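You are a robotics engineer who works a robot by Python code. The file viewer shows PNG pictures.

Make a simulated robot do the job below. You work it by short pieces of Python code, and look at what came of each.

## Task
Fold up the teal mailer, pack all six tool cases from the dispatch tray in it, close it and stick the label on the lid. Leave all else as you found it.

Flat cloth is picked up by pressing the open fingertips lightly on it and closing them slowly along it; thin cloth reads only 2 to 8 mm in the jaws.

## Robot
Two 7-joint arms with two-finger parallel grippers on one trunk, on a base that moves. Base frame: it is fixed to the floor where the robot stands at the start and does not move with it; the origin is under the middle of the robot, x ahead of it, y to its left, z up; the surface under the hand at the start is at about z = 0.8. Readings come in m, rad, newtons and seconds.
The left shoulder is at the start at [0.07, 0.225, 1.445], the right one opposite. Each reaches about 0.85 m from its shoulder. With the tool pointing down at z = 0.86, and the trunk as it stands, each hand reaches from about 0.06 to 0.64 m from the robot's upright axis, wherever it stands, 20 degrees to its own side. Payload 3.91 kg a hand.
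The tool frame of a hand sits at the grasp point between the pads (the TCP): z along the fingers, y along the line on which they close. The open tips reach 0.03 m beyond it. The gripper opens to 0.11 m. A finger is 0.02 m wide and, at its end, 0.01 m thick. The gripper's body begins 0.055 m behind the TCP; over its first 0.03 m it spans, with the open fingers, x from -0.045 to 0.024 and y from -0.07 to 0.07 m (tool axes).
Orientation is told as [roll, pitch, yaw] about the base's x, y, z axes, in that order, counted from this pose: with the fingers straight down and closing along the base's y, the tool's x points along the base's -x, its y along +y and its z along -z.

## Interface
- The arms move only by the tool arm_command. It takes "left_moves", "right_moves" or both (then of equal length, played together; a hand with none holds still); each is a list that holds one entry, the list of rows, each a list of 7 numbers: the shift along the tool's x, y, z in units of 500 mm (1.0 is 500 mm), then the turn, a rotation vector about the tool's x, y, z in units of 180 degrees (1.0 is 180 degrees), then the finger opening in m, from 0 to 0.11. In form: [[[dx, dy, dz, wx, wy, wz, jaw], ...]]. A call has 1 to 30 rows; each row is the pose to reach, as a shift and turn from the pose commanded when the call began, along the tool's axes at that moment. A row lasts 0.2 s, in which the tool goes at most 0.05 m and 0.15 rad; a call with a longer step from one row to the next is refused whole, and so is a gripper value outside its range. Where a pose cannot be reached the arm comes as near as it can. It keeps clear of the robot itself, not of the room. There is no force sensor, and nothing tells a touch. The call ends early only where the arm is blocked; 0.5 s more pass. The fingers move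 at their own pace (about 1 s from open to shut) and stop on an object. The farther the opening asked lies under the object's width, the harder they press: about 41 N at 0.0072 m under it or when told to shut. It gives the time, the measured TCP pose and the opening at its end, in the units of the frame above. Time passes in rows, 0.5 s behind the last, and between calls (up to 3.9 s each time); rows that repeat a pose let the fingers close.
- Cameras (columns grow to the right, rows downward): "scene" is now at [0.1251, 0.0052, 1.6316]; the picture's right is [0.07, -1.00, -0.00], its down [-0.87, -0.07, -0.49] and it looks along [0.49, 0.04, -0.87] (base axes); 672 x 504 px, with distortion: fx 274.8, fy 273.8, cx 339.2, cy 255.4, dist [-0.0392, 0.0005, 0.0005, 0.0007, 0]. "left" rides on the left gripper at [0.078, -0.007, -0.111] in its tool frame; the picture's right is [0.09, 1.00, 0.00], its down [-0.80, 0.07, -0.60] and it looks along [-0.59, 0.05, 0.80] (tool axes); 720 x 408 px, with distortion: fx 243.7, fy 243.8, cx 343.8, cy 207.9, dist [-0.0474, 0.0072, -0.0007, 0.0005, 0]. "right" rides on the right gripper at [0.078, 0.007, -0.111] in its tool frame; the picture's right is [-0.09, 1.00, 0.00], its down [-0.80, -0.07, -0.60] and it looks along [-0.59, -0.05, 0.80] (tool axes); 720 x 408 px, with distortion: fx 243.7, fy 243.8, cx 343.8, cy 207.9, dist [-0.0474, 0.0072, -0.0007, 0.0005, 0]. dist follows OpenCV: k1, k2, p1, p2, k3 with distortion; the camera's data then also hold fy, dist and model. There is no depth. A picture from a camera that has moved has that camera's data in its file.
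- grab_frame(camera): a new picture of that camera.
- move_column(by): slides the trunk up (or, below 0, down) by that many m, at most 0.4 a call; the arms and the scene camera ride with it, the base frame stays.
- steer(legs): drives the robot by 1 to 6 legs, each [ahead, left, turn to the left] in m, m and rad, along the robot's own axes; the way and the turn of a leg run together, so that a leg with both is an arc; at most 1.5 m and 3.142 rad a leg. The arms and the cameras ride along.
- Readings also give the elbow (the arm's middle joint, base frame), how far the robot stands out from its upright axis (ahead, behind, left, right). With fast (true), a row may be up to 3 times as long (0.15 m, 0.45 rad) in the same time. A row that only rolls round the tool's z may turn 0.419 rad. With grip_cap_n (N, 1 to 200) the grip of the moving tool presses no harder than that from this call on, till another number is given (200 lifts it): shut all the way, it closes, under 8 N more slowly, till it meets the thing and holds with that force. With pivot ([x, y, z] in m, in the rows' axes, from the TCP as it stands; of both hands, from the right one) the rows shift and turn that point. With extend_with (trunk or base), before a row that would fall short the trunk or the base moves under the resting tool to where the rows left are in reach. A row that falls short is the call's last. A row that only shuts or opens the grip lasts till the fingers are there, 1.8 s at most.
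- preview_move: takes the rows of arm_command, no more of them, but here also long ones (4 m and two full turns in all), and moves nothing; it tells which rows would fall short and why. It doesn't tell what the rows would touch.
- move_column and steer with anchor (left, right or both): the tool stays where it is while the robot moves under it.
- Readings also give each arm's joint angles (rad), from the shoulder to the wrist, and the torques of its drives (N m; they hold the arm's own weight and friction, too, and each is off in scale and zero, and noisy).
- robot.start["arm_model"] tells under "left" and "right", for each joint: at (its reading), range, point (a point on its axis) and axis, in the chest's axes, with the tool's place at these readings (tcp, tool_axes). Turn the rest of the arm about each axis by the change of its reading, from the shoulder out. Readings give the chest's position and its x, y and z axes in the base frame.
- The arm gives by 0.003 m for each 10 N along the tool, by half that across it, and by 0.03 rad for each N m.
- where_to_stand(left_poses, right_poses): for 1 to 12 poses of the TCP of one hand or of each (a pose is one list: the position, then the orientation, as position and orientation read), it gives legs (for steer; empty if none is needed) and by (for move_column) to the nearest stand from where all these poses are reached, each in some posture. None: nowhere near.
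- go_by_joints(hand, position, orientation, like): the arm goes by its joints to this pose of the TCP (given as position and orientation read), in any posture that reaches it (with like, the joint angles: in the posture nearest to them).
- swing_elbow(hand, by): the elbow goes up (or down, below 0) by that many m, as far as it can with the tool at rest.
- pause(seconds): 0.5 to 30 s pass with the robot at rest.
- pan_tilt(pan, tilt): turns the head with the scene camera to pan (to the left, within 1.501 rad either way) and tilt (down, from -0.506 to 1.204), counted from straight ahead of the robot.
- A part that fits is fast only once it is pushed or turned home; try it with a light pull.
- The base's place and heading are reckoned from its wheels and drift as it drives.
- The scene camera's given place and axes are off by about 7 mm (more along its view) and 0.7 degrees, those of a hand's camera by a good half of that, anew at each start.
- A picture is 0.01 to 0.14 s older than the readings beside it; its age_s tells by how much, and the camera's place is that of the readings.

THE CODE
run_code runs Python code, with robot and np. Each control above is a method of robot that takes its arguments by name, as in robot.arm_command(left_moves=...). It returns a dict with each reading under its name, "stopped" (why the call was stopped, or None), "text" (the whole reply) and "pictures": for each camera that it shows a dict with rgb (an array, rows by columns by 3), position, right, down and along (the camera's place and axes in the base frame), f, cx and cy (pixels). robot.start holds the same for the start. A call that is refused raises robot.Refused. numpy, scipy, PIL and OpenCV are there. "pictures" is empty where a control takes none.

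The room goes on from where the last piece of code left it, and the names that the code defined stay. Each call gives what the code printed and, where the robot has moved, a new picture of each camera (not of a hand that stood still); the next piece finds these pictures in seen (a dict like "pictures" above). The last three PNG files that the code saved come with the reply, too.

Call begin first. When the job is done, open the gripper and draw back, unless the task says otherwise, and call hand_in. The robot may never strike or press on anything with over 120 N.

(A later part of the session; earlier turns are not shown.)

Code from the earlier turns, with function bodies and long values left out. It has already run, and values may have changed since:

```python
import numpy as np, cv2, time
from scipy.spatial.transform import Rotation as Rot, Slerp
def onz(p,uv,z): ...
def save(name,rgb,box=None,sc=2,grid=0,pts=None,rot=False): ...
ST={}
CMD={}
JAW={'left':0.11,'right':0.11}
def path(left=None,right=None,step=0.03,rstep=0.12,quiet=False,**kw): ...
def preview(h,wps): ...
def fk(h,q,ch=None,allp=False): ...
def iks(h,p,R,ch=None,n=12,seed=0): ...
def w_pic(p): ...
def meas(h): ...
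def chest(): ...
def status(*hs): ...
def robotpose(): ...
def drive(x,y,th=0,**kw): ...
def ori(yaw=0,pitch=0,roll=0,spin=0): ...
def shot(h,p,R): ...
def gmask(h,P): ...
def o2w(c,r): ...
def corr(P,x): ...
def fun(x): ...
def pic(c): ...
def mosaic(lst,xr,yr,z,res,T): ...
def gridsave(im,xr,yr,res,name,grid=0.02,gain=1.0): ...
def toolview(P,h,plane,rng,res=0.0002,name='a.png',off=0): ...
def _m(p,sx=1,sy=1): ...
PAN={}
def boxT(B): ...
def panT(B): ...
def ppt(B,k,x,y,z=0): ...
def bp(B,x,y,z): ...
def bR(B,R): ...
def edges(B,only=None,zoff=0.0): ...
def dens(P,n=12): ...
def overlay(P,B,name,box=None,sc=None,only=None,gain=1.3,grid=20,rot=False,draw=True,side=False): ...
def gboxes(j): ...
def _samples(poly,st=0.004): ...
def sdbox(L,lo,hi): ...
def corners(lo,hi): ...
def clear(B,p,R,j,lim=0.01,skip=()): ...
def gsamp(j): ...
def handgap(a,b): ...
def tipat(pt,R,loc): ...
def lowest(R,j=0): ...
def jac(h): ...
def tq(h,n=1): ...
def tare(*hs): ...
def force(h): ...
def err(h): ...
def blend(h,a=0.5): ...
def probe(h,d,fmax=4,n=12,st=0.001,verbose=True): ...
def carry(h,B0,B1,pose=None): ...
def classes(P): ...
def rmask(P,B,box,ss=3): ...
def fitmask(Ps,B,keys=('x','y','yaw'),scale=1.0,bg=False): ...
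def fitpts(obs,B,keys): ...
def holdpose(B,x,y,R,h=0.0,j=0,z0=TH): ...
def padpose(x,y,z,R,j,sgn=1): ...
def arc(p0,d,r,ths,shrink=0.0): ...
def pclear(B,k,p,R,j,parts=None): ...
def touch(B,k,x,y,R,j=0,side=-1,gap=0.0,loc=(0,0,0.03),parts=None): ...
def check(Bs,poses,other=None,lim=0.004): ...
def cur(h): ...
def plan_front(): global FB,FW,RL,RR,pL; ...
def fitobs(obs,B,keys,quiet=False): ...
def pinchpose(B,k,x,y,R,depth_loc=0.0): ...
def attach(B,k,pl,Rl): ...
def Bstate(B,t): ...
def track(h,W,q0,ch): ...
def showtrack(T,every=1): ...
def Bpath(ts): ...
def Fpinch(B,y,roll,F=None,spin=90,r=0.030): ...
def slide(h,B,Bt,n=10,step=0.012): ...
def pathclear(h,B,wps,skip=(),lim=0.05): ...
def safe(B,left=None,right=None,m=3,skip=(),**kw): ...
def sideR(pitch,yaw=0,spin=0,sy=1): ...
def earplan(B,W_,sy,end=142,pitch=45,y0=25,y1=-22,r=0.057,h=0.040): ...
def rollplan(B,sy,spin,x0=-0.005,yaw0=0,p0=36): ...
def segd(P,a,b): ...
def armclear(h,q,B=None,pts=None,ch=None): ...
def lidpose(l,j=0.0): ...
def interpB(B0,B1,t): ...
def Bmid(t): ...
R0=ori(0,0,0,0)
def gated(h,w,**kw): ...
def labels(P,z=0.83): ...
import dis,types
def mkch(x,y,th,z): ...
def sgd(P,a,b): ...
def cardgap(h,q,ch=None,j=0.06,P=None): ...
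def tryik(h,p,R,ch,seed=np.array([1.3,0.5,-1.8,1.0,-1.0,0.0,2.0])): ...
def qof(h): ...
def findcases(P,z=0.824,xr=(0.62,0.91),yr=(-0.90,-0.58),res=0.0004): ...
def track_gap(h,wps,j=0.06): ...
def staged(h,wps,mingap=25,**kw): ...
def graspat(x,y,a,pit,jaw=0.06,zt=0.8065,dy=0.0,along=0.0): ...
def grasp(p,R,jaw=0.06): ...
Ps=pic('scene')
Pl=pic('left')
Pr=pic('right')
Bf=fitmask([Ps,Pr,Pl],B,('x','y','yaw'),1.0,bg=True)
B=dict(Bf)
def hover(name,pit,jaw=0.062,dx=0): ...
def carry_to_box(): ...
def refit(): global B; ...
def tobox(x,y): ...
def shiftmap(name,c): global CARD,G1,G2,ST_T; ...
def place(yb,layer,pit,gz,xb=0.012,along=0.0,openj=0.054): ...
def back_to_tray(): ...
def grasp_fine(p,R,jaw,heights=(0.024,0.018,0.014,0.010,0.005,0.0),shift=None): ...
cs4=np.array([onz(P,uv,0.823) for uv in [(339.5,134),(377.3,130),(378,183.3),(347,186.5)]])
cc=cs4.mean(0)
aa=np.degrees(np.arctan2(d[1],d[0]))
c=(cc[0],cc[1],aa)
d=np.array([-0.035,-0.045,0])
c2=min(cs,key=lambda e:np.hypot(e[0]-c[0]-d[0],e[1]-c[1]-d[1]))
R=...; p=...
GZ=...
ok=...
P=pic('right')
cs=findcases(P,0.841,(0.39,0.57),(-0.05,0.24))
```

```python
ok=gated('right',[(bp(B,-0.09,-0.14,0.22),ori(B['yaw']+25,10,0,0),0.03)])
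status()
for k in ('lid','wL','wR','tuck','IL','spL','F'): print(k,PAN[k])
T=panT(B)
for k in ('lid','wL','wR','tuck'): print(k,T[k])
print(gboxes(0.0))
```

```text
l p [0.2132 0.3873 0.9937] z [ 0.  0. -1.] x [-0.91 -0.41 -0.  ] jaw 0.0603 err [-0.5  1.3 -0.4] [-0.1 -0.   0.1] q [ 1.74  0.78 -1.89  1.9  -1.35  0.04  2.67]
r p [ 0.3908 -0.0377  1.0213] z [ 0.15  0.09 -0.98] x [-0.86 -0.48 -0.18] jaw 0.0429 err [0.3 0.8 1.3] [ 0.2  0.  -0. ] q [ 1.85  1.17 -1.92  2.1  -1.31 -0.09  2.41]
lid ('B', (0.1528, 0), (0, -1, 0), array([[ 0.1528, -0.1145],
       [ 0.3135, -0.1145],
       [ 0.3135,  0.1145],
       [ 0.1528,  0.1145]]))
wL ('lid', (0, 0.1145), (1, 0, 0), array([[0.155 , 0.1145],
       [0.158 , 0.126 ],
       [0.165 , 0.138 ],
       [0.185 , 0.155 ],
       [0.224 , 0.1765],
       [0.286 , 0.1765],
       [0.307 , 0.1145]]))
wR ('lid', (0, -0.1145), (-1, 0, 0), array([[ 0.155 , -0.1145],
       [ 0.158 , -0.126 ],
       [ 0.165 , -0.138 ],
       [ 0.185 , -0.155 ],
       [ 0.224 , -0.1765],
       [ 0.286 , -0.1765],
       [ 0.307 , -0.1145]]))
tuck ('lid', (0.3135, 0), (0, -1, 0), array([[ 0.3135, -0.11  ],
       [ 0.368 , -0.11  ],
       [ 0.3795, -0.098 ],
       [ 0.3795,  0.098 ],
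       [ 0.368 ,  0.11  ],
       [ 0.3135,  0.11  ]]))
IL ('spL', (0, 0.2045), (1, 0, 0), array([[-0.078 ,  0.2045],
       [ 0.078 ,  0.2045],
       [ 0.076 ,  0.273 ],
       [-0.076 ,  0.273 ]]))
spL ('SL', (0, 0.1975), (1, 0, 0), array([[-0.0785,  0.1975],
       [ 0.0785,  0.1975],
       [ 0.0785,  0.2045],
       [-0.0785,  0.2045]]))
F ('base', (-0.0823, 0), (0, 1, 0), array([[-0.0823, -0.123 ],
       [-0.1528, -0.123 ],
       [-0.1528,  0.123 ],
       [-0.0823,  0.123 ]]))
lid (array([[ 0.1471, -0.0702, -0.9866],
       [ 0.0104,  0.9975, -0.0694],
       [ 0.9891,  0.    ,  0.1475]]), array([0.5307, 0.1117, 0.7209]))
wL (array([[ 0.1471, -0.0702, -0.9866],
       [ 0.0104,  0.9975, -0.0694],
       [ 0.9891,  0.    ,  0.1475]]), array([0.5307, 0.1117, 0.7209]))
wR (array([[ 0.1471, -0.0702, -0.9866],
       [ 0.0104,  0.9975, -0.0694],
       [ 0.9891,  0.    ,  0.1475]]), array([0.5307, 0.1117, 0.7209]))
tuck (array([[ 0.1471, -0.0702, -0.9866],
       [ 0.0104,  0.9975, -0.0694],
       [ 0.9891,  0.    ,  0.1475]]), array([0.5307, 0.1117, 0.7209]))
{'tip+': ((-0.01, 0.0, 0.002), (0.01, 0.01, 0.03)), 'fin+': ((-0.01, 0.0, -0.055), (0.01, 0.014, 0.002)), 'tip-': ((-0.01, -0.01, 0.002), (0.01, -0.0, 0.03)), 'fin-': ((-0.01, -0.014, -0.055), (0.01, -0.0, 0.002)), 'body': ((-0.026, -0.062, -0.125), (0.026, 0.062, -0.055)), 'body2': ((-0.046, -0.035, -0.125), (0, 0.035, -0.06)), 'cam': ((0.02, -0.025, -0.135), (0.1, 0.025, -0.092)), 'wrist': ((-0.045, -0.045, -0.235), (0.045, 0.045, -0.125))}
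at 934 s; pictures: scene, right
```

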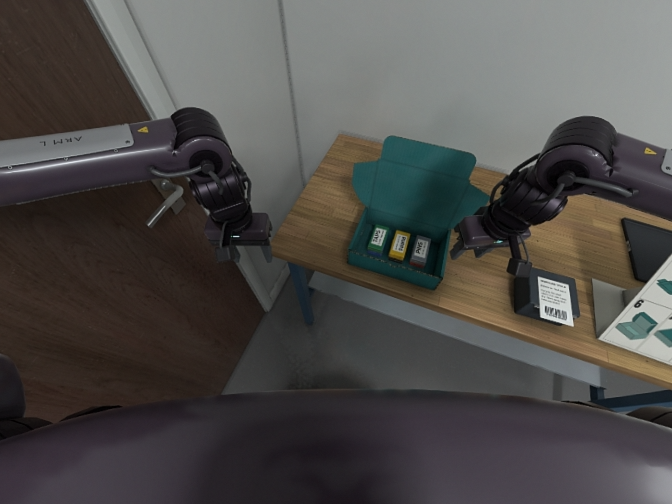

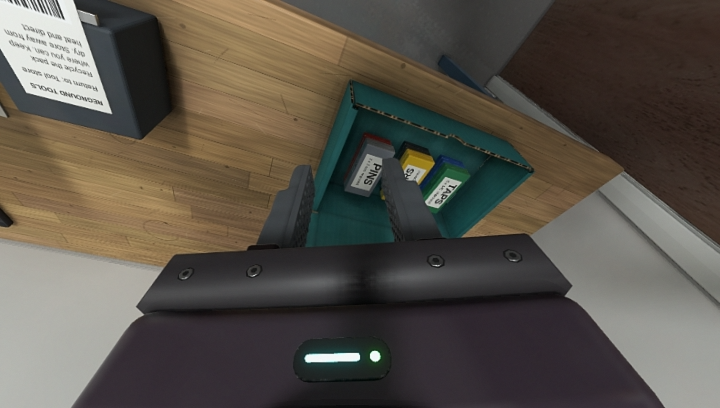

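```python
def flappose(Bs,side,t=45,s=0.266,d=0.028,back=0.0):
    sy=1 if side=='L' else -1; t=np.radians(t)
    z=np.array([-np.cos(t),-sy*np.sin(t),0]); x=np.array([-np.sin(t),sy*np.cos(t),0]); y=np.cross(z,x)
    Rl=np.stack([x,y,z],1); pl=np.array([s,sy*(0.1145+d),0])-z*(0.03+back)
    return attach(Bs,'w'+side,pl,Rl)
def st(**k): b=dict(B); b.update(k); return b
a=np.radians(B['yaw'])
for dist,zc in ((0.54,1.33),(0.58,1.36)):
    rx,ry=B['x']-dist*np.cos(a),B['y']-dist*np.sin(a); ch=mkch(rx,ry,a,zc); print('stand',rx,ry,zc)
    for h,side in (('right','R'),('left','L')):
        W=[flappose(st(**{'w'+side:f}),side)+(0,) for f in (0,20,40,60,80,100,120)]
        sol=iks(h,W[0][0],W[0][1],ch,n=16)
        print(h,[(s[0],np.round(s[1],1)) for s in sol[:3]])
        q0,_=tryik(h,W[0][0],W[0][1],ch,np.array([1.7,0.9,-1.8,1.4,-1.0,0.0,0.8]))
        showtrack(track(h,W,q0,ch))
for f in (0,60,100,120):
    b=st(wR=f,wL=50); print(f,clear(b,*flappose(b,'R'),0.003,0.03), handgap(flappose(b,'R')+(0.003,),flappose(b,'L')+(0.003,)))
```

```text
stand -0.06816823218497131 0.06959834258613648 1.33
right [(np.float64(0.45), array([ 1.5,  0.3, -2.1,  0.5, -0.9,  1.2,  0.6])), (np.float64(0.45), array([ 1.5,  0.3, -2.1,  0.5, -0.9,  1.2,  0.6])), (np.float64(0.43), array([ 1.5,  0.3, -2.1,  0.5, -0.9,  1.2,  0.6]))]
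   [ 1.51  0.37 -2.16  0.65 -0.65  1.18  0.82] 0.0 0.41 [ 0.31 -0.22  1.3 ]
   [ 1.52  0.69 -1.94  1.17 -0.6   0.64  1.15] 0.0 0.62 [ 0.27 -0.31  1.31]
   [ 1.51  0.83 -1.87  1.49 -0.56  0.21  1.47] 0.0 0.7 [ 0.25 -0.34  1.31]
   [ 1.49  0.84 -1.83  1.67 -0.6  -0.2   1.81] 0.0 0.73 [ 0.25 -0.34  1.31]
   [ 1.48  0.71 -1.78  1.72 -0.8  -0.53  2.24] 0.0 0.66 [ 0.27 -0.31  1.3 ]
   [ 1.45  0.47 -1.72  1.58 -1.17 -0.72  2.76] 0.0 0.25 [ 0.3  -0.25  1.3 ]
   [ 1.29  0.25 -1.48  1.27 -1.45 -0.91  2.98] 0.0174 0.02 [ 0.31 -0.18  1.25]
left [(np.float64(0.45), array([ 1.5,  0.3, -2.1,  0.5, -0.9,  1.2,  0.6])), (np.float64(0.45), array([ 1.5,  0.3, -2.1,  0.5, -0.9,  1.2,  0.6])), (np.float64(0.43), array([ 1.5,  0.3, -2.1,  0.5, -0.9,  1.2,  0.6]))]
   [ 1.51  0.37 -2.16  0.65 -0.65  1.18  0.82] 0.0 0.41 [0.26 0.41 1.3 ]
   [ 1.52  0.69 -1.94  1.17 -0.6   0.64  1.15] 0.0 0.62 [0.22 0.49 1.31]
   [ 1.5   0.83 -1.87  1.49 -0.56  0.21  1.47] 0.0 0.7 [0.19 0.52 1.31]
   [ 1.49  0.84 -1.83  1.68 -0.6  -0.2   1.81] 0.0 0.73 [0.19 0.52 1.31]
   [ 1.48  0.71 -1.78  1.72 -0.8  -0.53  2.24] 0.0 0.66 [0.21 0.5  1.3 ]
   [ 1.45  0.47 -1.72  1.58 -1.17 -0.72  2.76] 0.0 0.24 [0.25 0.44 1.3 ]
   [ 1.29  0.25 -1.48  1.27 -1.45 -0.91  2.98] 0.0174 0.02 [0.27 0.37 1.25]
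stand -0.1080695827171913 0.06679081240733178 1.36
right []
   [ 1.28  0.16 -2.35  0.12 -0.    1.43  1.36] 0.0086 0.09 [ 0.26 -0.17  1.26]
   [ 1.32  0.15 -1.36  0.05 -1.29  0.56  0.27] 0.0002 0.02 [ 0.27 -0.16  1.29]
   [ 1.27  0.18 -0.74  0.05 -1.29 -0.07  0.31] 0.0448 0.02 [ 0.27 -0.17  1.29]
   [ 0.65  0.49 -0.54  1.37 -1.   -0.62  1.06] 0.0 0.47 [ 0.17 -0.27  1.16]
   [ 0.6   0.42 -0.6   1.49 -0.82 -0.97  1.28] 0.0 0.64 [ 0.16 -0.25  1.14]
   [ 0.65  0.33 -0.73  1.45 -0.62 -1.28  1.46] 0.0 0.73 [ 0.17 -0.22  1.14]
   [ 0.76  0.19 -0.86  1.26 -0.44 -1.52  1.63] 0.0 0.49 [ 0.2  -0.18  1.15]
left []
   [ 1.27  0.16 -2.35  0.12  0.    1.43  1.36] 0.0085 0.09 [0.23 0.35 1.26]
   [ 1.32  0.15 -1.35  0.05 -1.29  0.56  0.26] 0.0002 0.02 [0.24 0.34 1.29]
   [ 1.27  0.18 -0.74  0.05 -1.29 -0.07  0.31] 0.0448 0.02 [0.23 0.36 1.29]
   [ 0.65  0.49 -0.54  1.37 -1.   -0.62  1.06] 0.0 0.47 [0.12 0.44 1.16]
   [ 0.6   0.42 -0.6   1.49 -0.82 -0.97  1.28] 0.0 0.64 [0.11 0.42 1.14]
   [ 0.65  0.33 -0.73  1.45 -0.62 -1.28  1.46] 0.0 0.73 [0.13 0.39 1.14]
   [ 0.76  0.19 -0.86  1.26 -0.44 -1.52  1.63] 0.0 0.49 [0.16 0.35 1.15]
0 {'lid': ('tip+', 19.5), 'wR': ('fin+', -0.0)} 254.9
60 {'lid': ('tip+', 19.5), 'wR': ('tip-', -0.0)} 207.5
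100 {'lid': ('tip+', 17.1), 'wR': ('tip-', -0.0)} 145.2
120 {'lid': ('tip+', 10.9), 'tuck': ('body', 27.9), 'wR': ('tip+', -0.0)} 96.1
at 934 s; pictures: none, as the robot has not moved
```

```python
def tuckpose(Bs,cam=-1,r=0.028,y=0.0,back=0.0):
    z=np.array([-1.,0,0]); x=np.array([0,cam*1.,0]); yv=np.cross(z,x)
    return attach(Bs,'tuck',np.array([0.3135+r+0.03+back,y,0]),np.stack([x,yv,z],1))
for dist,zc in ((0.51,1.33),(0.53,1.30),(0.53,1.36)):
    rx,ry=B['x']-dist*np.cos(a),B['y']-dist*np.sin(a); ch=mkch(rx,ry,a,zc); print('stand',round(rx,3),round(ry,3),zc)
    W=[tuckpose(st(tuck=f))+(0,) for f in (0,25,50,75,95)]
    q0,_=tryik('right',W[0][0],W[0][1],ch,np.array([1.9,0.6,-2.0,1.2,-1.2,0.2,0.8]))
    showtrack(track('right',W,q0,ch)); print()
    S=[st(tuck=55,wR=f,wL=f) for f in (0,30,60,92)]+[st(tuck=55,wR=92,wL=92,lid=l) for l in (5,20,30,40)]
    W=[flappose(b,'R',t=50,s=0.268)+(0,) for b in S]
    q0,_=tryik('right',W[0][0],W[0][1],ch,np.array([1.7,0.9,-1.8,1.4,-1.0,0.0,0.8]))
    showtrack(track('right',W,q0,ch))
for b in S:
    print(b['wR'],b['lid'],clear(b,*flappose(b,'R',t=50,s=0.268),0.003,0.03), handgap(flappose(b,'R',t=50,s=0.268)+(0.003,),flappose(b,'L',t=50,s=0.268)+(0.003,)))
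```

```text
stand -0.038 0.072 1.33
   [ 1.78 -0.32 -2.55  0.53 -1.15  1.08  0.95] 0.0134 0.02 [ 0.32 -0.02  1.37]
   [ 2.01 -0.02 -2.26  1.31 -0.92  0.32  1.37] 0.0 0.3 [ 0.32 -0.11  1.45]
   [ 2.06 -0.   -2.31  1.68 -0.86 -0.31  1.66] 0.0 0.26 [ 0.32 -0.11  1.46]
   [ 1.9  -0.17 -2.39  1.73 -1.09 -0.9   2.03] 0.0 0.17 [ 0.33 -0.06  1.41]
   [ 1.48  0.   -2.21  1.56 -1.17 -1.6   1.82] 0.0 0.29 [ 0.34 -0.11  1.29]

   [ 1.46  0.53 -1.95  0.83 -0.8   1.05  0.68] 0.0 0.61 [ 0.32 -0.26  1.29]
   [ 1.37  0.93 -1.73  1.51 -0.56  0.34  1.25] 0.0 0.83 [ 0.26 -0.36  1.29]
   [ 1.33  0.97 -1.69  1.83 -0.53 -0.32  1.71] 0.0 0.68 [ 0.24 -0.37  1.28]
   [ 1.26  0.67 -1.55  1.81 -1.02 -0.91  2.47] 0.0 0.45 [ 0.3  -0.3   1.26]
   [ 1.45  0.69 -2.    1.98 -0.53 -1.15  2.41] 0.0 0.53 [ 0.3  -0.31  1.29]
   [ 1.67  0.32 -2.54  1.99 -0.31 -1.45  2.8 ] 0.0 0.02 [ 0.34 -0.21  1.34]
   [ 1.52  0.22 -2.55  1.89 -0.45 -1.7   2.98] 0.0071 0.02 [ 0.35 -0.18  1.3 ]
   [ 1.36  0.16 -2.55  1.75 -0.43 -1.9   2.98] 0.02 0.02 [ 0.34 -0.16  1.25]
stand -0.058 0.07 1.3
   [ 1.84 -0.3  -2.55  0.54 -1.12  1.1   0.97] 0.025 0.02 [ 0.3  -0.03  1.36]
   [ 2.04 -0.05 -2.28  1.21 -0.94  0.42  1.33] 0.0 0.28 [ 0.3  -0.1   1.43]
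   [ 2.11  0.01 -2.3   1.64 -0.85 -0.22  1.61] 0.0 0.26 [ 0.29 -0.12  1.44]
   [ 1.99 -0.15 -2.39  1.73 -1.01 -0.82  1.95] 0.0 0.17 [ 0.3  -0.07  1.41]
   [ 1.58 -0.01 -2.23  1.58 -1.2  -1.5   1.86] 0.0 0.26 [ 0.33 -0.11  1.29]

   [ 1.53  0.48 -2.04  0.76 -0.75  1.15  0.75] 0.0 0.53 [ 0.31 -0.25  1.28]
   [ 1.49  0.89 -1.81  1.47 -0.56  0.4   1.31] 0.0 0.76 [ 0.25 -0.36  1.28]
   [ 1.47  0.94 -1.76  1.8  -0.57 -0.26  1.79] 0.0 0.71 [ 0.24 -0.37  1.28]
   [ 1.46  0.63 -1.68  1.78 -1.06 -0.78  2.58] 0.0 0.41 [ 0.29 -0.29  1.27]
   [ 1.5   0.68 -1.93  1.97 -0.72 -1.08  2.53] 0.0 0.47 [ 0.28 -0.31  1.28]
   [ 1.73  0.37 -2.47  2.01 -0.45 -1.38  2.85] 0.0 0.1 [ 0.32 -0.23  1.33]
   [ 1.62  0.24 -2.55  1.94 -0.46 -1.63  2.98] 0.0031 0.02 [ 0.33 -0.19  1.3 ]
   [ 1.46  0.18 -2.55  1.81 -0.44 -1.85  2.98] 0.0153 0.02 [ 0.32 -0.17  1.25]
stand -0.058 0.07 1.36
   [ 1.7  -0.32 -2.55  0.47 -1.09  1.03  0.97] 0.0239 0.02 [ 0.3  -0.03  1.38]
   [ 1.91 -0.05 -2.28  1.17 -0.92  0.3   1.31] 0.0 0.29 [ 0.31 -0.1   1.45]
   [ 1.95 -0.01 -2.33  1.57 -0.82 -0.34  1.58] 0.0 0.24 [ 0.31 -0.11  1.46]
   [ 1.79 -0.13 -2.41  1.62 -0.96 -0.95  1.85] 0.0 0.16 [ 0.32 -0.08  1.41]
   [ 1.5  -0.11 -2.39  1.44 -1.02 -1.48  1.83] 0.0 0.18 [ 0.32 -0.08  1.32]

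   [ 1.41  0.4  -2.09  0.62 -0.58  1.2   0.81] 0.0 0.47 [ 0.31 -0.23  1.3 ]
   [ 1.4   0.83 -1.87  1.37 -0.44  0.41  1.27] 0.0 0.7 [ 0.26 -0.34  1.32]
   [ 1.36  0.89 -1.81  1.71 -0.42 -0.27  1.7 ] 0.0 0.75 [ 0.24 -0.36  1.31]
   [ 1.25  0.64 -1.63  1.71 -0.85 -0.88  2.35] 0.0 0.62 [ 0.28 -0.29  1.28]
   [ 1.42  0.65 -2.07  1.87 -0.34 -1.1   2.29] 0.0 0.5 [ 0.29 -0.3   1.31]
   [ 1.34  0.43 -2.55  1.77  1.06 -1.29  1.45] 0.0001 0.02 [ 0.3  -0.24  1.28]
   [ 0.71  0.53 -1.97  1.59  1.45 -0.77  0.74] 0.0 0.02 [ 0.21 -0.27  1.15]
   [ 0.42  0.46 -1.69  1.39  1.45 -0.38  0.7 ] 0.0 0.02 [ 0.15 -0.26  1.11]
0 -7.9663 {'lid': ('tip+', 20.1), 'wR': ('tip+', -0.0)} 272.1
30 -7.9663 {'lid': ('tip-', 20.1), 'wR': ('fin-', -0.0)} 254.9
60 -7.9663 {'lid': ('tip+', 20.1), 'tuck': ('body2', 29.6), 'wR': ('tip-', -0.0)} 198.0
92 -7.9663 {'lid': ('tip+', 19.7), 'tuck': ('body2', 14.0), 'wR': ('tip-', -0.0)} 93.7
92 5 {'lid': ('tip+', 19.7), 'tuck': ('body2', 14.0), 'wR': ('fin+', -0.0)} 93.7
92 20 {'lid': ('tip+', 19.7), 'tuck': ('body2', 14.0), 'wR': ('tip+', -0.0)} 93.7
92 30 {'lid': ('tip+', 19.7), 'tuck': ('body2', 14.0), 'wR': ('tip+', -0.0)} 93.7
92 40 {'lid': ('tip+', 19.7), 'tuck': ('body2', 14.0), 'wR': ('tip+', -0.0)} 93.7
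at 934 s; pictures: none, as the robot has not moved
```

```python
RG=np.array(ST['arm_model']['right']['range'])
def ikel(h,p,R,ch,phi,q0):
    # phi: 0 elbow straight down, 90 out to the side
    sgn=-1 if h=='right' else 1
    def f(q):
        P,Rr,J=fk(h,q,ch,True); S_,E,Wp=J[1],J[3],J[5]
        u=(Wp-S_)/np.linalg.norm(Wp-S_); dn=np.array([0,0,-1.]); dn-=u*(dn@u); dn/=np.linalg.norm(dn); out=np.cross(u,dn)*sgn
        e=E-S_; an=np.arctan2(e@out,e@dn)
        return np.r_[P-p,0.2*Rot.from_matrix(R.T@Rr).as_rotvec(),0.1*(an-np.radians(phi))]
    from scipy.optimize import least_squares as LS
    o=LS(f,np.clip(q0,RG[:,0]-0.29,RG[:,1]+0.29),bounds=(RG[:,0]-0.3,RG[:,1]+0.3),max_nfev=40)
    q=o.x; mg=np.minimum(q-RG[:,0],RG[:,1]-q); mg[1]-=0.3; mg[3]-=0.3
    return q,np.linalg.norm(o.fun),mg.min(),int(mg.argmin())+1
S=[st(tuck=55,wR=f,wL=f) for f in (0,30,60,92)]+[st(tuck=55,wR=92,wL=92,lid=l) for l in (15,40)]
for dist,zc in ((0.52,1.33),(0.52,1.25),(0.52,1.40)):
    rx,ry=B['x']-dist*np.cos(a),B['y']-dist*np.sin(a); ch=mkch(rx,ry,a,zc); print('stand',round(rx,3),round(ry,3),zc)
    for phi,q0 in ((20,[0.5,0.3,-0.3,1.4,-0.5,-0.8,1.0]),(40,[0.7,0.5,-0.7,1.4,-0.8,-0.5,1.0]),(60,[1.0,0.7,-1.2,1.4,-0.8,0,1.0]),(80,[1.3,0.7,-1.6,1.4,-0.6,0,1.2])):
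        q=np.array(q0); row=[]
        for b in [S[2],S[1],S[0],S[1],S[2],S[3],S[4],S[5]]:
            q,e,mg,j=ikel('right',*flappose(b,'R',t=50,s=0.268),ch,phi,q); row.append('%.2f(%d)%s'%(mg,j,'!' if e>0.003 else ''))
        print('  ',phi,row[2:],np.round(q,2))
```

```text
stand -0.048 0.071 1.33
   20 ['-0.15(4)', '-0.13(5)', '0.30(5)', '0.34(2)', '0.27(4)', '0.48(5)'] [-0.11  0.38 -0.93  1.66  0.99  0.03  0.33]
   40 ['-0.22(4)', '0.04(5)', '0.41(5)', '0.38(4)', '0.28(4)', '0.20(5)'] [ 0.16  0.49 -1.32  1.6   1.26 -0.17  0.49]
   60 ['-0.28(4)', '0.24(5)', '0.46(4)', '0.43(4)', '0.29(4)', '-0.04(5)'] [ 0.45  0.51 -1.73  1.54  1.5  -0.41  0.6 ]
   80 ['-0.36(4)', '0.50(5)', '0.44(4)', '0.44(4)', '0.29(4)', '-0.26(5)'] [ 0.71  0.43 -2.12  1.48  1.73 -0.68  0.67]
stand -0.048 0.071 1.25
   20 ['-0.30(5)!', '-0.30(5)', '-0.11(5)', '0.26(4)', '0.10(4)', '0.27(4)'] [-0.14  0.43 -0.89  1.94  0.97 -0.11  0.15]
   40 ['-0.30(5)!', '-0.10(5)', '0.09(5)', '-0.29(5)', '-0.30(5)!', '-0.30(5)!'] [ 0.63  0.47 -1.3   1.87 -1.77 -2.31  3.26]
   60 ['-0.30(5)!', '0.12(5)', '0.30(5)', '-0.12(5)', '-0.30(5)!', '-0.30(5)!'] [ 0.7   0.49 -1.4   1.86 -1.77 -2.31  3.3 ]
   80 ['-0.30(5)!', '0.40(5)', '0.35(4)', '0.05(5)', '0.09(4)', '-0.30(5)!'] [ 0.81  0.54 -2.07  1.81  1.77 -0.67  0.43]
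stand -0.048 0.071 1.4
   20 ['-0.14(4)', '0.04(5)', '0.35(2)', '0.35(2)', '0.44(2)', '0.39(2)'] [-0.04  0.29 -0.99  1.34  1.04  0.14  0.52]
   40 ['-0.20(4)', '0.17(5)', '0.60(4)', '0.49(4)', '0.48(4)', '0.18(5)'] [ 0.18  0.37 -1.38  1.26  1.29 -0.11  0.7 ]
   60 ['-0.26(4)', '0.34(5)', '0.58(4)', '0.51(4)', '0.50(4)', '-0.01(5)'] [ 0.41  0.37 -1.78  1.19  1.48 -0.4   0.83]
   80 ['-0.32(4)', '0.58(5)', '0.56(4)', '0.53(4)', '0.48(5)', '-0.17(5)'] [ 0.61  0.3  -2.16  1.12  1.64 -0.71  0.92]
at 934 s; pictures: none, as the robot has not moved
```

```python
for t,s_ in ((42,0.25),(36,0.24),(48,0.26)):
    b=S[3]; print('t',t,clear(b,*flappose(b,'R',t=t,s=s_),0.003,0.04),clear(S[5],*flappose(S[5],'R',t=t,s=s_),0.02,0.04))
    for dist,zc in ((0.48,1.36),(0.48,1.41),(0.45,1.39)):
        rx,ry=B['x']-dist*np.cos(a),B['y']-dist*np.sin(a); ch=mkch(rx,ry,a,zc); print(' stand',round(rx,3),round(ry,3),zc)
        for phi,q0 in ((35,[0.7,0.5,-0.7,1.4,-0.8,-0.5,1.0]),(55,[1.0,0.7,-1.2,1.4,-0.8,0,1.0]),(75,[1.3,0.7,-1.6,1.4,-0.6,0,1.2])):
            q=np.array(q0); row=[]
            for b in [S[2],S[1],S[0],S[1],S[2],S[3],S[4],S[5]]:
                q,e,mg,j=ikel('right',*flappose(b,'R',t=t,s=s_),ch,phi,q); row.append('%.2f(%d)%s'%(mg,j,'!' if e>0.003 else ''))
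            print('    ',phi,row[2:],np.round(q,2))
```

```text
t 42 {'lid': ('tip+', 18.7), 'tuck': ('body2', 0.0), 'wR': ('tip+', -0.0)} {'lid': ('tip+', 18.4), 'tuck': ('body2', 0.0), 'wR': ('fin+', 8.5)}
 stand -0.008 0.074 1.36
     35 ['-0.23(5)', '-0.03(5)', '0.30(5)', '0.39(4)', '0.28(4)', '0.26(5)'] [ 0.07  0.5  -1.28  1.62  1.2  -0.22  0.48]
     55 ['-0.23(5)', '0.16(5)', '0.44(5)', '0.36(5)', '0.28(4)', '0.03(5)'] [ 0.36  0.53 -1.69  1.56  1.43 -0.45  0.61]
     75 ['-0.19(5)', '0.39(5)', '0.43(4)', '0.34(5)', '0.27(4)', '-0.18(5)'] [ 0.63  0.45 -2.09  1.5   1.65 -0.71  0.7 ]
 stand -0.008 0.074 1.41
     35 ['-0.09(4)', '0.09(5)', '0.52(5)', '0.46(4)', '0.42(4)', '0.26(5)'] [ 0.09  0.42 -1.32  1.39  1.21 -0.17  0.63]
     55 ['-0.15(4)', '0.25(5)', '0.54(4)', '0.49(4)', '0.43(4)', '0.06(5)'] [ 0.34  0.44 -1.72  1.33  1.4  -0.43  0.77]
     75 ['-0.21(4)', '0.47(5)', '0.52(4)', '0.51(4)', '0.43(4)', '-0.11(5)'] [ 0.57  0.37 -2.11  1.26  1.57 -0.71  0.88]
 stand 0.022 0.076 1.39
     35 ['-0.29(5)', '0.02(5)', '0.41(4)', '0.32(4)', '0.30(4)', '0.16(5)'] [ 0.08  0.48 -1.4   1.52  1.3  -0.2   0.57]
     55 ['-0.19(5)', '0.22(5)', '0.39(4)', '0.37(4)', '0.31(4)', '-0.06(5)'] [ 0.35  0.48 -1.81  1.45  1.53 -0.46  0.68]
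     75 ['-0.05(5)', '0.46(5)', '0.37(4)', '0.38(4)', '0.32(4)', '-0.27(5)'] [ 0.59  0.38 -2.19  1.39  1.74 -0.73  0.74]
t 36 {'lid': ('tip+', 18.0), 'tuck': ('body2', -4.0), 'wR': ('fin-', -0.0)} {'lid': ('tip+', 17.7), 'tuck': ('body2', -4.0), 'SR': ('tip-', 37.0), 'spR': ('tip-', 37.0), 'IR': ('tip-', 37.3), 'wR': ('fin-', 8.5)}
 stand -0.008 0.074 1.36
     35 ['-0.25(5)', '-0.09(5)', '0.15(5)', '0.21(5)', '0.28(4)', '0.35(5)'] [ 0.06  0.51 -1.22  1.68  1.11 -0.33  0.46]
     55 ['-0.22(5)', '0.09(5)', '0.29(5)', '0.14(5)', '0.27(4)', '0.14(5)'] [ 0.36  0.56 -1.64  1.63  1.33 -0.54  0.61]
     75 ['-0.14(5)', '0.30(5)', '0.46(5)', '0.22(5)', '0.25(4)', '-0.06(5)'] [ 0.66  0.51 -2.05  1.58  1.52 -0.78  0.74]
 stand -0.008 0.074 1.41
     35 ['-0.03(4)', '0.06(5)', '0.39(5)', '0.48(2)', '0.42(4)', '0.37(5)'] [ 0.08  0.45 -1.26  1.46  1.1  -0.26  0.59]
     55 ['-0.09(4)', '0.20(5)', '0.47(5)', '0.50(5)', '0.41(4)', '0.18(5)'] [ 0.34  0.48 -1.66  1.41  1.29 -0.5   0.76]
     75 ['-0.14(4)', '0.38(5)', '0.60(4)', '0.46(5)', '0.40(4)', '0.02(5)'] [ 0.6   0.43 -2.06  1.37  1.44 -0.76  0.91]
 stand 0.022 0.076 1.39
     35 ['-0.27(5)', '-0.03(5)', '0.28(5)', '0.43(4)', '0.30(4)', '0.26(5)'] [ 0.06  0.51 -1.34  1.59  1.2  -0.29  0.53]
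     55 ['-0.17(5)', '0.16(5)', '0.40(5)', '0.30(5)', '0.30(4)', '0.05(5)'] [ 0.35  0.52 -1.75  1.54  1.42 -0.53  0.67]
     75 ['-0.04(5)', '0.37(5)', '0.45(4)', '0.32(5)', '0.28(4)', '-0.15(5)'] [ 0.62  0.44 -2.15  1.48  1.61 -0.78  0.77]
t 48 {'lid': ('tip+', 19.4), 'tuck': ('body2', 7.8), 'wR': ('tip+', -0.0)} {'lid': ('tip+', 19.2), 'tuck': ('body2', 7.8), 'wR': ('fin-', 8.5)}
 stand -0.008 0.074 1.36
     35 ['-0.19(5)', '0.02(5)', '0.40(4)', '0.30(4)', '0.28(4)', '0.17(5)'] [ 0.08  0.47 -1.33  1.55  1.29 -0.12  0.52]
     55 ['-0.20(4)', '0.23(5)', '0.38(4)', '0.34(4)', '0.30(4)', '-0.06(5)'] [ 0.36  0.48 -1.74  1.48  1.53 -0.37  0.63]
     75 ['-0.21(4)', '0.48(5)', '0.36(4)', '0.36(4)', '0.29(5)', '-0.29(5)'] [ 0.61  0.4  -2.12  1.41  1.75 -0.64  0.69]
 stand -0.008 0.074 1.41
     35 ['-0.14(4)', '0.13(5)', '0.49(4)', '0.41(4)', '0.43(4)', '0.15(5)'] [ 0.11  0.38 -1.38  1.29  1.31 -0.08  0.68]
     55 ['-0.21(4)', '0.31(5)', '0.48(4)', '0.42(4)', '0.43(5)', '-0.05(5)'] [ 0.34  0.38 -1.78  1.22  1.51 -0.37  0.8 ]
     75 ['-0.27(4)', '0.55(5)', '0.46(4)', '0.44(4)', '0.36(5)', '-0.22(5)'] [ 0.54  0.31 -2.16  1.15  1.69 -0.68  0.88]
 stand 0.022 0.076 1.39
     35 ['-0.30(5)', '0.07(5)', '0.35(4)', '0.27(4)', '0.32(4)', '0.06(5)'] [ 0.09  0.44 -1.46  1.43  1.4  -0.12  0.61]
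     55 ['-0.22(5)', '0.29(5)', '0.33(4)', '0.28(4)', '0.27(5)', '-0.16(5)'] [ 0.35  0.42 -1.86  1.36  1.63 -0.39  0.7 ]
     75 ['-0.09(5)', '0.55(5)', '0.31(4)', '0.31(4)', '0.13(5)', '-0.30(5)!'] [ 0.53  0.37 -2.16  1.31  1.77 -0.62  0.75]
at 934 s; pictures: none, as the robot has not moved
```

```python
def tuckpose(Bs,tilt=30,r=0.03,y=-0.02,back=0.0):
    t=np.radians(tilt); z=np.array([-np.cos(t),np.sin(t),0]); x=np.array([-np.sin(t),-np.cos(t),0]); yv=np.cross(z,x)
    return attach(Bs,'tuck',np.array([0.3135+r,y,0])-z*(0.03+back),np.stack([x,yv,z],1))
for dist,zc in ((0.49,1.33),(0.49,1.40)):
  rx,ry=B['x']-dist*np.cos(a),B['y']-dist*np.sin(a); ch=mkch(rx,ry,a,zc); print('stand',round(rx,3),round(ry,3),zc)
  for tilt in (20,35):
    W=[tuckpose(st(tuck=0),tilt,back=0.045)+(0,)]+[tuckpose(st(tuck=f),tilt)+(0,) for f in (0,25,50,75,95)]
    q0,_=tryik('right',W[0][0],W[0][1],ch,np.array([1.9,0.6,-2.0,1.2,-1.2,0.2,0.8]))
    showtrack(track('right',W,q0,ch)); print(tilt,clear(st(tuck=95,wR=50,wL=50),*W[-1],0.04),clear(st(tuck=0,wR=50,wL=50),*W[1],0.04))
ST_C=(B['x']-0.50*np.cos(a),B['y']-0.50*np.sin(a),a); print(ST_C)
```

```text
stand -0.018 0.073 1.33
   [ 1.82  0.11 -2.02  0.8  -1.29  0.83  0.79] 0.0 0.18 [ 0.36 -0.14  1.4 ]
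   [ 1.74  0.11 -1.98  0.84 -1.22  0.74  0.84] 0.0 0.25 [ 0.37 -0.14  1.37]
   [ 1.77  0.48 -1.88  1.56 -0.91  0.1   1.08] 0.0 0.55 [ 0.35 -0.25  1.38]
   [ 1.74  0.62 -1.99  1.92 -0.6  -0.49  0.98] 0.0 0.58 [ 0.33 -0.29  1.37]
   [ 1.83  0.42 -2.55  2.    0.32 -0.98  0.59] 0.0 0.02 [ 0.35 -0.24  1.39]
   [ 1.37  0.36 -2.54  1.73  1.35 -0.9  -0.43] 0.0 0.02 [ 0.35 -0.22  1.26]
20 {'lid': ('tip+', 24.1), 'tuck': ('tip+', -1.5)} {'lid': ('tip+', 25.1), 'tuck': ('tip-', -1.5)}
   [ 1.7   0.36 -1.81  0.97 -1.16  0.78  0.81] 0.0 0.31 [ 0.36 -0.21  1.36]
   [ 1.63  0.33 -1.79  0.98 -1.1   0.71  0.85] 0.0 0.37 [ 0.36 -0.21  1.34]
   [ 1.58  0.66 -1.72  1.58 -0.78  0.17  0.89] 0.0 0.69 [ 0.33 -0.3   1.33]
   [ 1.49  0.84 -1.8   1.89 -0.39 -0.27  0.6 ] 0.0 0.62 [ 0.3  -0.34  1.31]
   [ 1.29  0.87 -1.97  1.95  0.32 -0.46 -0.03] 0.0 0.56 [ 0.28 -0.35  1.27]
   [ 1.09  0.75 -2.04  1.79  0.85 -0.3  -0.47] 0.0 0.53 [ 0.28 -0.32  1.21]
35 {'lid': ('tip+', 21.9), 'tuck': ('fin-', -1.5), 'wR': ('cam', 27.1)} {'lid': ('tip+', 22.8), 'tuck': ('fin+', -1.5)}
stand -0.018 0.073 1.4
   [ 1.69  0.12 -2.01  0.79 -1.19  0.74  0.8 ] 0.0 0.27 [ 0.37 -0.14  1.43]
   [ 1.61  0.09 -2.    0.77 -1.13  0.68  0.83] 0.0 0.34 [ 0.37 -0.13  1.4 ]
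   [ 1.64  0.46 -1.93  1.5  -0.81  0.02  1.02] 0.0 0.64 [ 0.35 -0.24  1.41]
   [ 1.6   0.58 -2.08  1.82 -0.4  -0.55  0.85] 0.0 0.49 [ 0.34 -0.28  1.4 ]
   [ 1.57  0.39 -2.55  1.82  0.58 -0.94  0.34] 0.0 0.02 [ 0.36 -0.23  1.39]
   [ 1.19  0.29 -2.55  1.49  1.35 -0.84 -0.35] 0.0 0.02 [ 0.34 -0.2   1.28]
20 {'lid': ('tip+', 24.1), 'tuck': ('tip+', -1.5)} {'lid': ('tip+', 25.1), 'tuck': ('tip-', -1.5)}
   [ 1.58  0.34 -1.84  0.93 -1.06  0.74  0.79] 0.0 0.41 [ 0.36 -0.21  1.4 ]
   [ 1.51  0.29 -1.83  0.9  -1.    0.69  0.81] 0.0 0.47 [ 0.37 -0.19  1.38]
   [ 1.47  0.63 -1.78  1.5  -0.66  0.14  0.81] 0.0 0.79 [ 0.33 -0.29  1.37]
   [ 1.36  0.78 -1.88  1.78 -0.21 -0.27  0.48] 0.0 0.69 [ 0.3  -0.33  1.35]
   [ 1.15  0.77 -2.02  1.78  0.48 -0.38 -0.1 ] 0.0 0.55 [ 0.29 -0.33  1.3 ]
   [ 0.96  0.63 -2.06  1.55  0.94 -0.22 -0.43] 0.0 0.5 [ 0.28 -0.29  1.25]
35 {'lid': ('tip+', 21.9), 'tuck': ('fin-', -1.5), 'wR': ('cam', 27.1)} {'lid': ('tip+', 22.8), 'tuck': ('fin+', -1.5)}
(np.float64(-0.028266881652751208), np.float64(0.07240587276494119), np.float64(0.07024601173426777))
at 934 s; pictures: none, as the robot has not moved
```

```python
drive(*ST_C); print(chest()[0]); status()
def BR(yaw=0,pitch=0,roll=0,spin=0): return ori(B['yaw']+yaw,pitch,roll,spin)
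wr=[(bp(B,-0.02,-0.26,0.22),BR(45,30),0.03)]; wl=[(bp(B,-0.02,0.26,0.22),BR(-45,30),0.03)]
print(preview('right',wr),preview('left',wl))
showtrack(track('left',wl,qof('left'),None))
ok=gated('right',wr) and gated('left',wl); status(); print(ST['left_elbow'])
Ps=pic('scene');Pl=pic('left');Pr=pic('right')
Bf=fitmask([Ps,Pr,Pl],B,('x','y','yaw','lid','B'),1.0,bg=True)
overlay(Pr,Bf,'a.png',box=(200,0,720,300)); overlay(Pl,Bf,'b.png',box=(0,0,520,300)); overlay(Ps,Bf,'c.png',box=(220,100,460,340))
```

```text
None [-0.0329  0.0724  0.057 ] [0.498, 0.265, 0.495, 0.566]
[-0.0237  0.0719  1.2919]
l p [0.4098 0.2826 0.994 ] z [ 0.  0. -1.] x [-1.   -0.05 -0.  ] jaw 0.0603 err [0. 0. 0.] [0. 0. 0.] q [ 1.74  0.78 -1.89  1.9  -1.35  0.04  2.67]
r p [ 0.4226 -0.1762  1.02  ] z [ 0.17  0.02 -0.99] x [-0.98 -0.13 -0.17] jaw 0.0311 err [0. 0. 0.] [0. 0. 0.] q [ 1.85  1.17 -1.92  2.1  -1.31 -0.09  2.41]
Traceback (most recent call last):
  File "code153", line 4, in <module>
    print(preview('right',wr),preview('left',wl))
          ~~~~~~~^^^^^^^^^^^^
TypeError: 'list' object is not callable
at 937 s; pictures: scene, right, left
```

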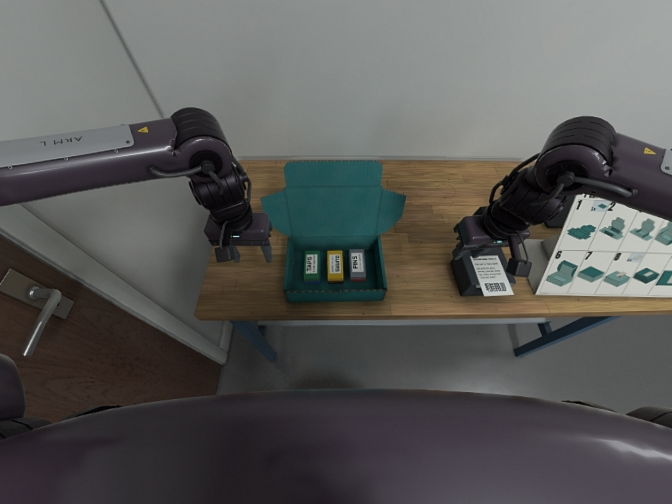

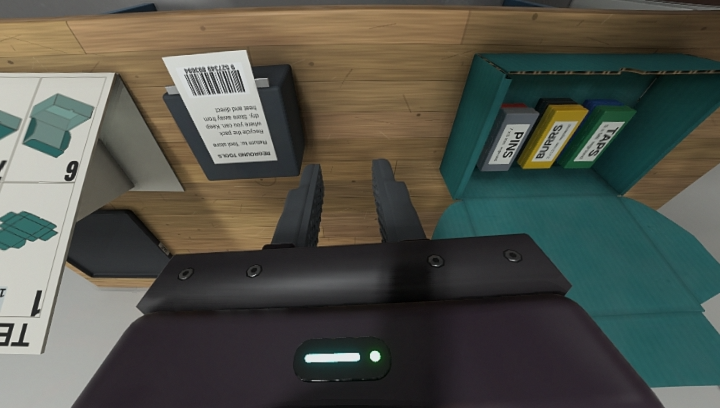

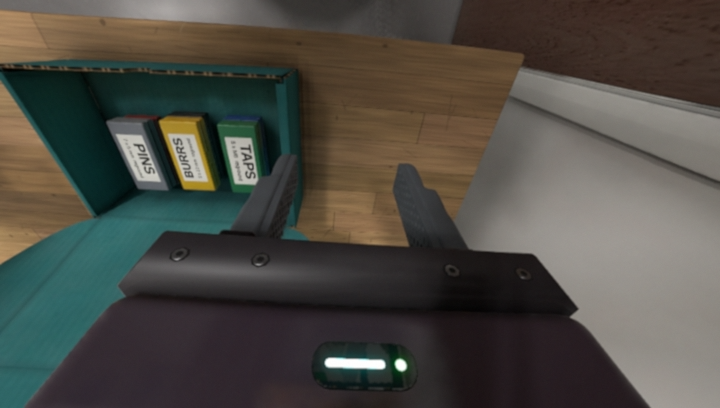

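```python
def gl(code):
    s=set(i.argval for i in dis.get_instructions(code) if i.opname=='LOAD_GLOBAL')
    for c_ in code.co_consts:
        if isinstance(c_,types.CodeType): s|=gl(c_)
    return s
use={}
for k,v in list(globals().items()):
    if isinstance(v,types.FunctionType) and v.__globals__ is globals():
        for n_ in gl(v.__code__):
            if n_ in globals() and not isinstance(globals()[n_],(types.FunctionType,types.ModuleType,type)): use.setdefault(n_,[]).append(k)
for k,v in use.items(): print(k,type(globals()[k]).__name__,v[:8])
dis.dis(preview)
print({k:(type(v),v) for k,v in CMD.items()},JAW)
```

```text
ST dict ['v', 'upd', 'meas', 'status', 'chest', 'drive', 'robotpose', 'jac']
R0 ndarray ['rpy2R', 'R2rpy', 'down', 'ori']
CMD dict ['sync', 'status', 'path', 'rel', 'preview', 'joints', 'err', 'blend']
row list ['path', 'preview']
LAST dict ['path']
robot Robot ['path', 'preview', 'joints', 'pic', 'drive', 'shot']
JAW dict ['path', 'preview', 'cur']
CC dict ['pic']
AM dict ['fk', 'ik', 'iks', 'track']
cBL ndarray ['cardpose', 'cardimg']
CAMO dict ['cardpose']
cn ndarray ['cardpose']
cv ndarray ['cardpose', 'cardimg']
cu ndarray ['cardpose', 'cardimg']
WF dict ['WR', 'w_p', 'b_p', 'robotpose']
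CAL list ['shot', 'fun']
YR tuple ['o2w']
XR tuple ['o2w']
RES float ['o2w']
obs list ['fun']
ci dict ['fun']
NP int ['fun']
TH float ['boxT', 'edges', 'clear', 'pclear', 'rollplan']
ZT float ['boxT', 'bp', 'clear', 'holdpose']
PAN dict ['panT', 'edges', 'clear', 'pclear', 'armclear']
SLOTS list ['edges']
_SM dict ['clear', 'pclear', 'armclear']
_GS dict ['gsamp']
TARE dict ['tare', 'force']
B dict ['padpose', 'plan_front', 'Bpath', 'sideR', 'lidpose', 'Bmid', 'place', 'refit']
ez ndarray ['arc']
ths list ['plan_front']
FB list ['plan_front']
RR ndarray ['plan_front']
RL ndarray ['plan_front']
JL float ['plan_front']
pl ndarray ['Bpath']
Rl ndarray ['Bpath']
plR ndarray ['lidpose']
RlR ndarray ['lidpose']
Bt dict ['Bmid']
CARD ndarray ['cardgap', 'shiftmap']
ST_P tuple ['carry_to_box']
G2 ndarray ['carry_to_box', 'hover', 'shiftmap']
G1 ndarray ['carry_to_box', 'hover', 'shiftmap']
ST_T tuple ['back_to_tray', 'shiftmap']
CASES dict ['hover', 'shiftmap']
RG ndarray ['ikel']
 65           RESUME                   0

 66           LOAD_GLOBAL              0 (CMD)
              LOAD_FAST                0 (h)
              BINARY_SUBSCR
              LOAD_CONST               1 (0)
              BINARY_SUBSCR
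              LOAD_GLOBAL              0 (CMD)
              LOAD_FAST                0 (h)
              BINARY_SUBSCR
              LOAD_CONST               2 (1)
              BINARY_SUBSCR
              LOAD_GLOBAL              2 (JAW)
              LOAD_FAST                0 (h)
              BINARY_SUBSCR
              BUILD_TUPLE              3
              STORE_FAST               2 (cur)
              BUILD_LIST               0
              STORE_FAST               3 (rows)

 67           LOAD_FAST                1 (wps)
              GET_ITER
      L1:     FOR_ITER                51 (to L2)
              STORE_FAST               4 (w)

 68           LOAD_GLOBAL              5 (fill + NULL)
              LOAD_FAST_LOAD_FAST      2 (h, cur)
              LOAD_FAST                4 (w)
              CALL                     3
              STORE_FAST_LOAD_FAST    35 (cur, rows)
              LOAD_ATTR                7 (append + NULL|self)
              LOAD_GLOBAL              9 (row + NULL)
              LOAD_GLOBAL              0 (CMD)
              LOAD_FAST                0 (h)
              BINARY_SUBSCR
              LOAD_FAST_LOAD_FAST     34 (cur, cur)
              LOAD_CONST               3 (2)
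              BINARY_SUBSCR
              CALL                     3
              CALL                     1
              POP_TOP
              JUMP_BACKWARD           53 (to L1)

 67   L2:     END_FOR
              POP_TOP

 69           LOAD_GLOBAL             10 (robot)
              LOAD_ATTR               12 (preview_move)
              PUSH_NULL
              LOAD_CONST               6 (())
              BUILD_MAP                0
              LOAD_FAST                0 (h)
              LOAD_CONST               4 ('_moves')
              BINARY_OP                0 (+)
              LOAD_FAST                3 (rows)
              BUILD_LIST               1
              BUILD_MAP                1
              DICT_MERGE               1
              CALL_FUNCTION_EX         1
              STORE_FAST_LOAD_FAST    85 (r, r)
              LOAD_CONST               5 ('text')
              BINARY_SUBSCR
              RETURN_VALUE
{'left': (<class 'tuple'>, (array([0.4098, 0.2826, 0.994 ]), array([[-0.9989, -0.047 ,  0.0019],
       [-0.047 ,  0.9989,  0.0031],
       [-0.002 ,  0.003 , -1.    ]]))), 'right': (<class 'tuple'>, (array([ 0.4226, -0.1762,  1.02  ]), array([[-0.976 , -0.1358,  0.1704],
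       [-0.1336,  0.9907,  0.0243],
       [-0.1721,  0.001 , -0.9851]])))} {'left': 0.06, 'right': 0.03}
at 937 s; pictures: none, as the robot has not moved
```

```python
def row(base,tgt,jaw):
    p0,Ra=base[0],base[1]
    d_=Ra.T@(np.asarray(tgt[0])-p0)/0.5; r_=Rot.from_matrix(Ra.T@tgt[1]).as_rotvec()/np.pi
    return [float(v) for v in (*d_,*r_,jaw)]
ins=list(dis.get_instructions(path))
for i,x in enumerate(ins):
    if x.opname=='LOAD_GLOBAL' and x.argval=='row':
        print([(y.opname,y.argrepr) for y in ins[i:i+22]])
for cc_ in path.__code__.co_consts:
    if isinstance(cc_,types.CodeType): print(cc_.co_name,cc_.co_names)
print(R0)
print(row(CMD['right'],(CMD['right'][0]+[0,0,0.05],CMD['right'][1]),0.03))
print(preview('right',wr),preview('left',wl))
showtrack(track('left',wl,qof('left'),None))
```

```text
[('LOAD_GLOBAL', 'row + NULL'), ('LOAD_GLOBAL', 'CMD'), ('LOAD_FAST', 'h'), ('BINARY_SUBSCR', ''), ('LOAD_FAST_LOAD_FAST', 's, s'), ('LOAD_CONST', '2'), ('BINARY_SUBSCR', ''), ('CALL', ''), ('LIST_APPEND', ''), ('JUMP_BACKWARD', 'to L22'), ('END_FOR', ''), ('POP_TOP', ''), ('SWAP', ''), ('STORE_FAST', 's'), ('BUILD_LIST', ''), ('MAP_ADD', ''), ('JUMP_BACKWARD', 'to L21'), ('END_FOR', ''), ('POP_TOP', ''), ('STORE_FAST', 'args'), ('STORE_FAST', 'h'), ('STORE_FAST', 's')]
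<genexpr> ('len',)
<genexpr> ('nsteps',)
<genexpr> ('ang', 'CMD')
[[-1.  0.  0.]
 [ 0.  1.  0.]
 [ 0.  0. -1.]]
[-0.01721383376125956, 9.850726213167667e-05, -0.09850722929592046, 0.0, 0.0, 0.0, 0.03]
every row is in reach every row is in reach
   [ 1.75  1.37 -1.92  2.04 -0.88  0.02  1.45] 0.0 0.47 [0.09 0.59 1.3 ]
at 937 s; pictures: scene
```

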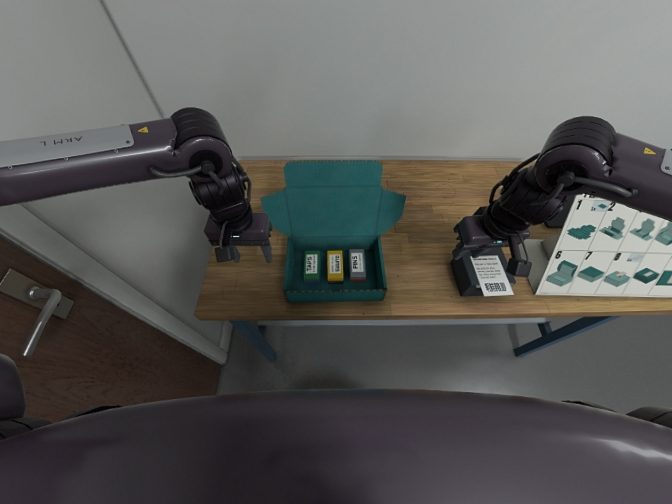

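```python
Ps=pic('scene');Pl=pic('left');Pr=pic('right')
for uv in [(222,366),(207,403),(228,350)]: print(uv,np.round(onz(Ps,uv,0.0),3))
Bf=fitmask([Ps,Pr,Pl],B,('x','y','yaw','lid'),1.0,bg=True)
B=dict(Bf)
for back in (0.06,):
    wl=[(bp(B,0.02,0.24,0.23),BR(-40,20),0.03),flappose(B,'L',back=back)+(0.03,),flappose(B,'L')+(0.03,)]
    wr=[(bp(B,0.02,-0.24,0.23),BR(40,20),0.03),flappose(B,'R',back=back)+(0.03,),flappose(B,'R')+(0.03,)]
    showtrack(track('left',wl+[flappose(st(wL=f),'L')+(0,) for f in (30,60,90)],qof('left'),None))
    print(preview('left',wl),preview('right',wr)); print(pathclear('left',B,wl),pathclear('right',B,wr))
overlay(Pr,B,'a.png',box=(400,0,720,400)); overlay(Ps,B,'c.png',box=(220,100,460,340))
```

```text
(222, 366) [0.332 0.684 0.   ]
(207, 403) [0.158 0.713 0.   ]
(228, 350) [0.414 0.673 0.   ]
fit {'x': 0.4691, 'y': 0.1055, 'yaw': 4.6282, 'lid': -8.6435} 21307
   [ 1.82  1.09 -1.93  1.88 -1.06  0.03  1.69] 0.0 0.41 [0.17 0.57 1.32]
   [ 1.8   0.66 -2.27  1.08 -0.61  1.13  0.94] 0.0 0.3 [0.26 0.49 1.34]
   [ 1.69  0.62 -2.19  1.11 -0.56  1.01  0.99] 0.0 0.37 [0.27 0.48 1.31]
   [ 1.73  0.92 -2.08  1.62 -0.52  0.38  1.46] 0.0 0.49 [0.21 0.54 1.31]
   [ 1.75  0.92 -2.03  1.9  -0.62 -0.21  1.98] 0.0 0.54 [0.21 0.54 1.32]
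   [ 1.74  0.61 -1.95  1.88 -1.05 -0.55  2.79] 0.0 0.21 [0.27 0.47 1.33]
every row is in reach every row is in reach
[(99, '', ''), (22.6, 'wL', 'tip+'), (13.5, 'wL', 'fin+')] [(99, '', ''), (22.6, 'wR', 'tip-'), (13.5, 'wR', 'tip+')]
at 937 s; pictures: scene, a.png, c.png
```

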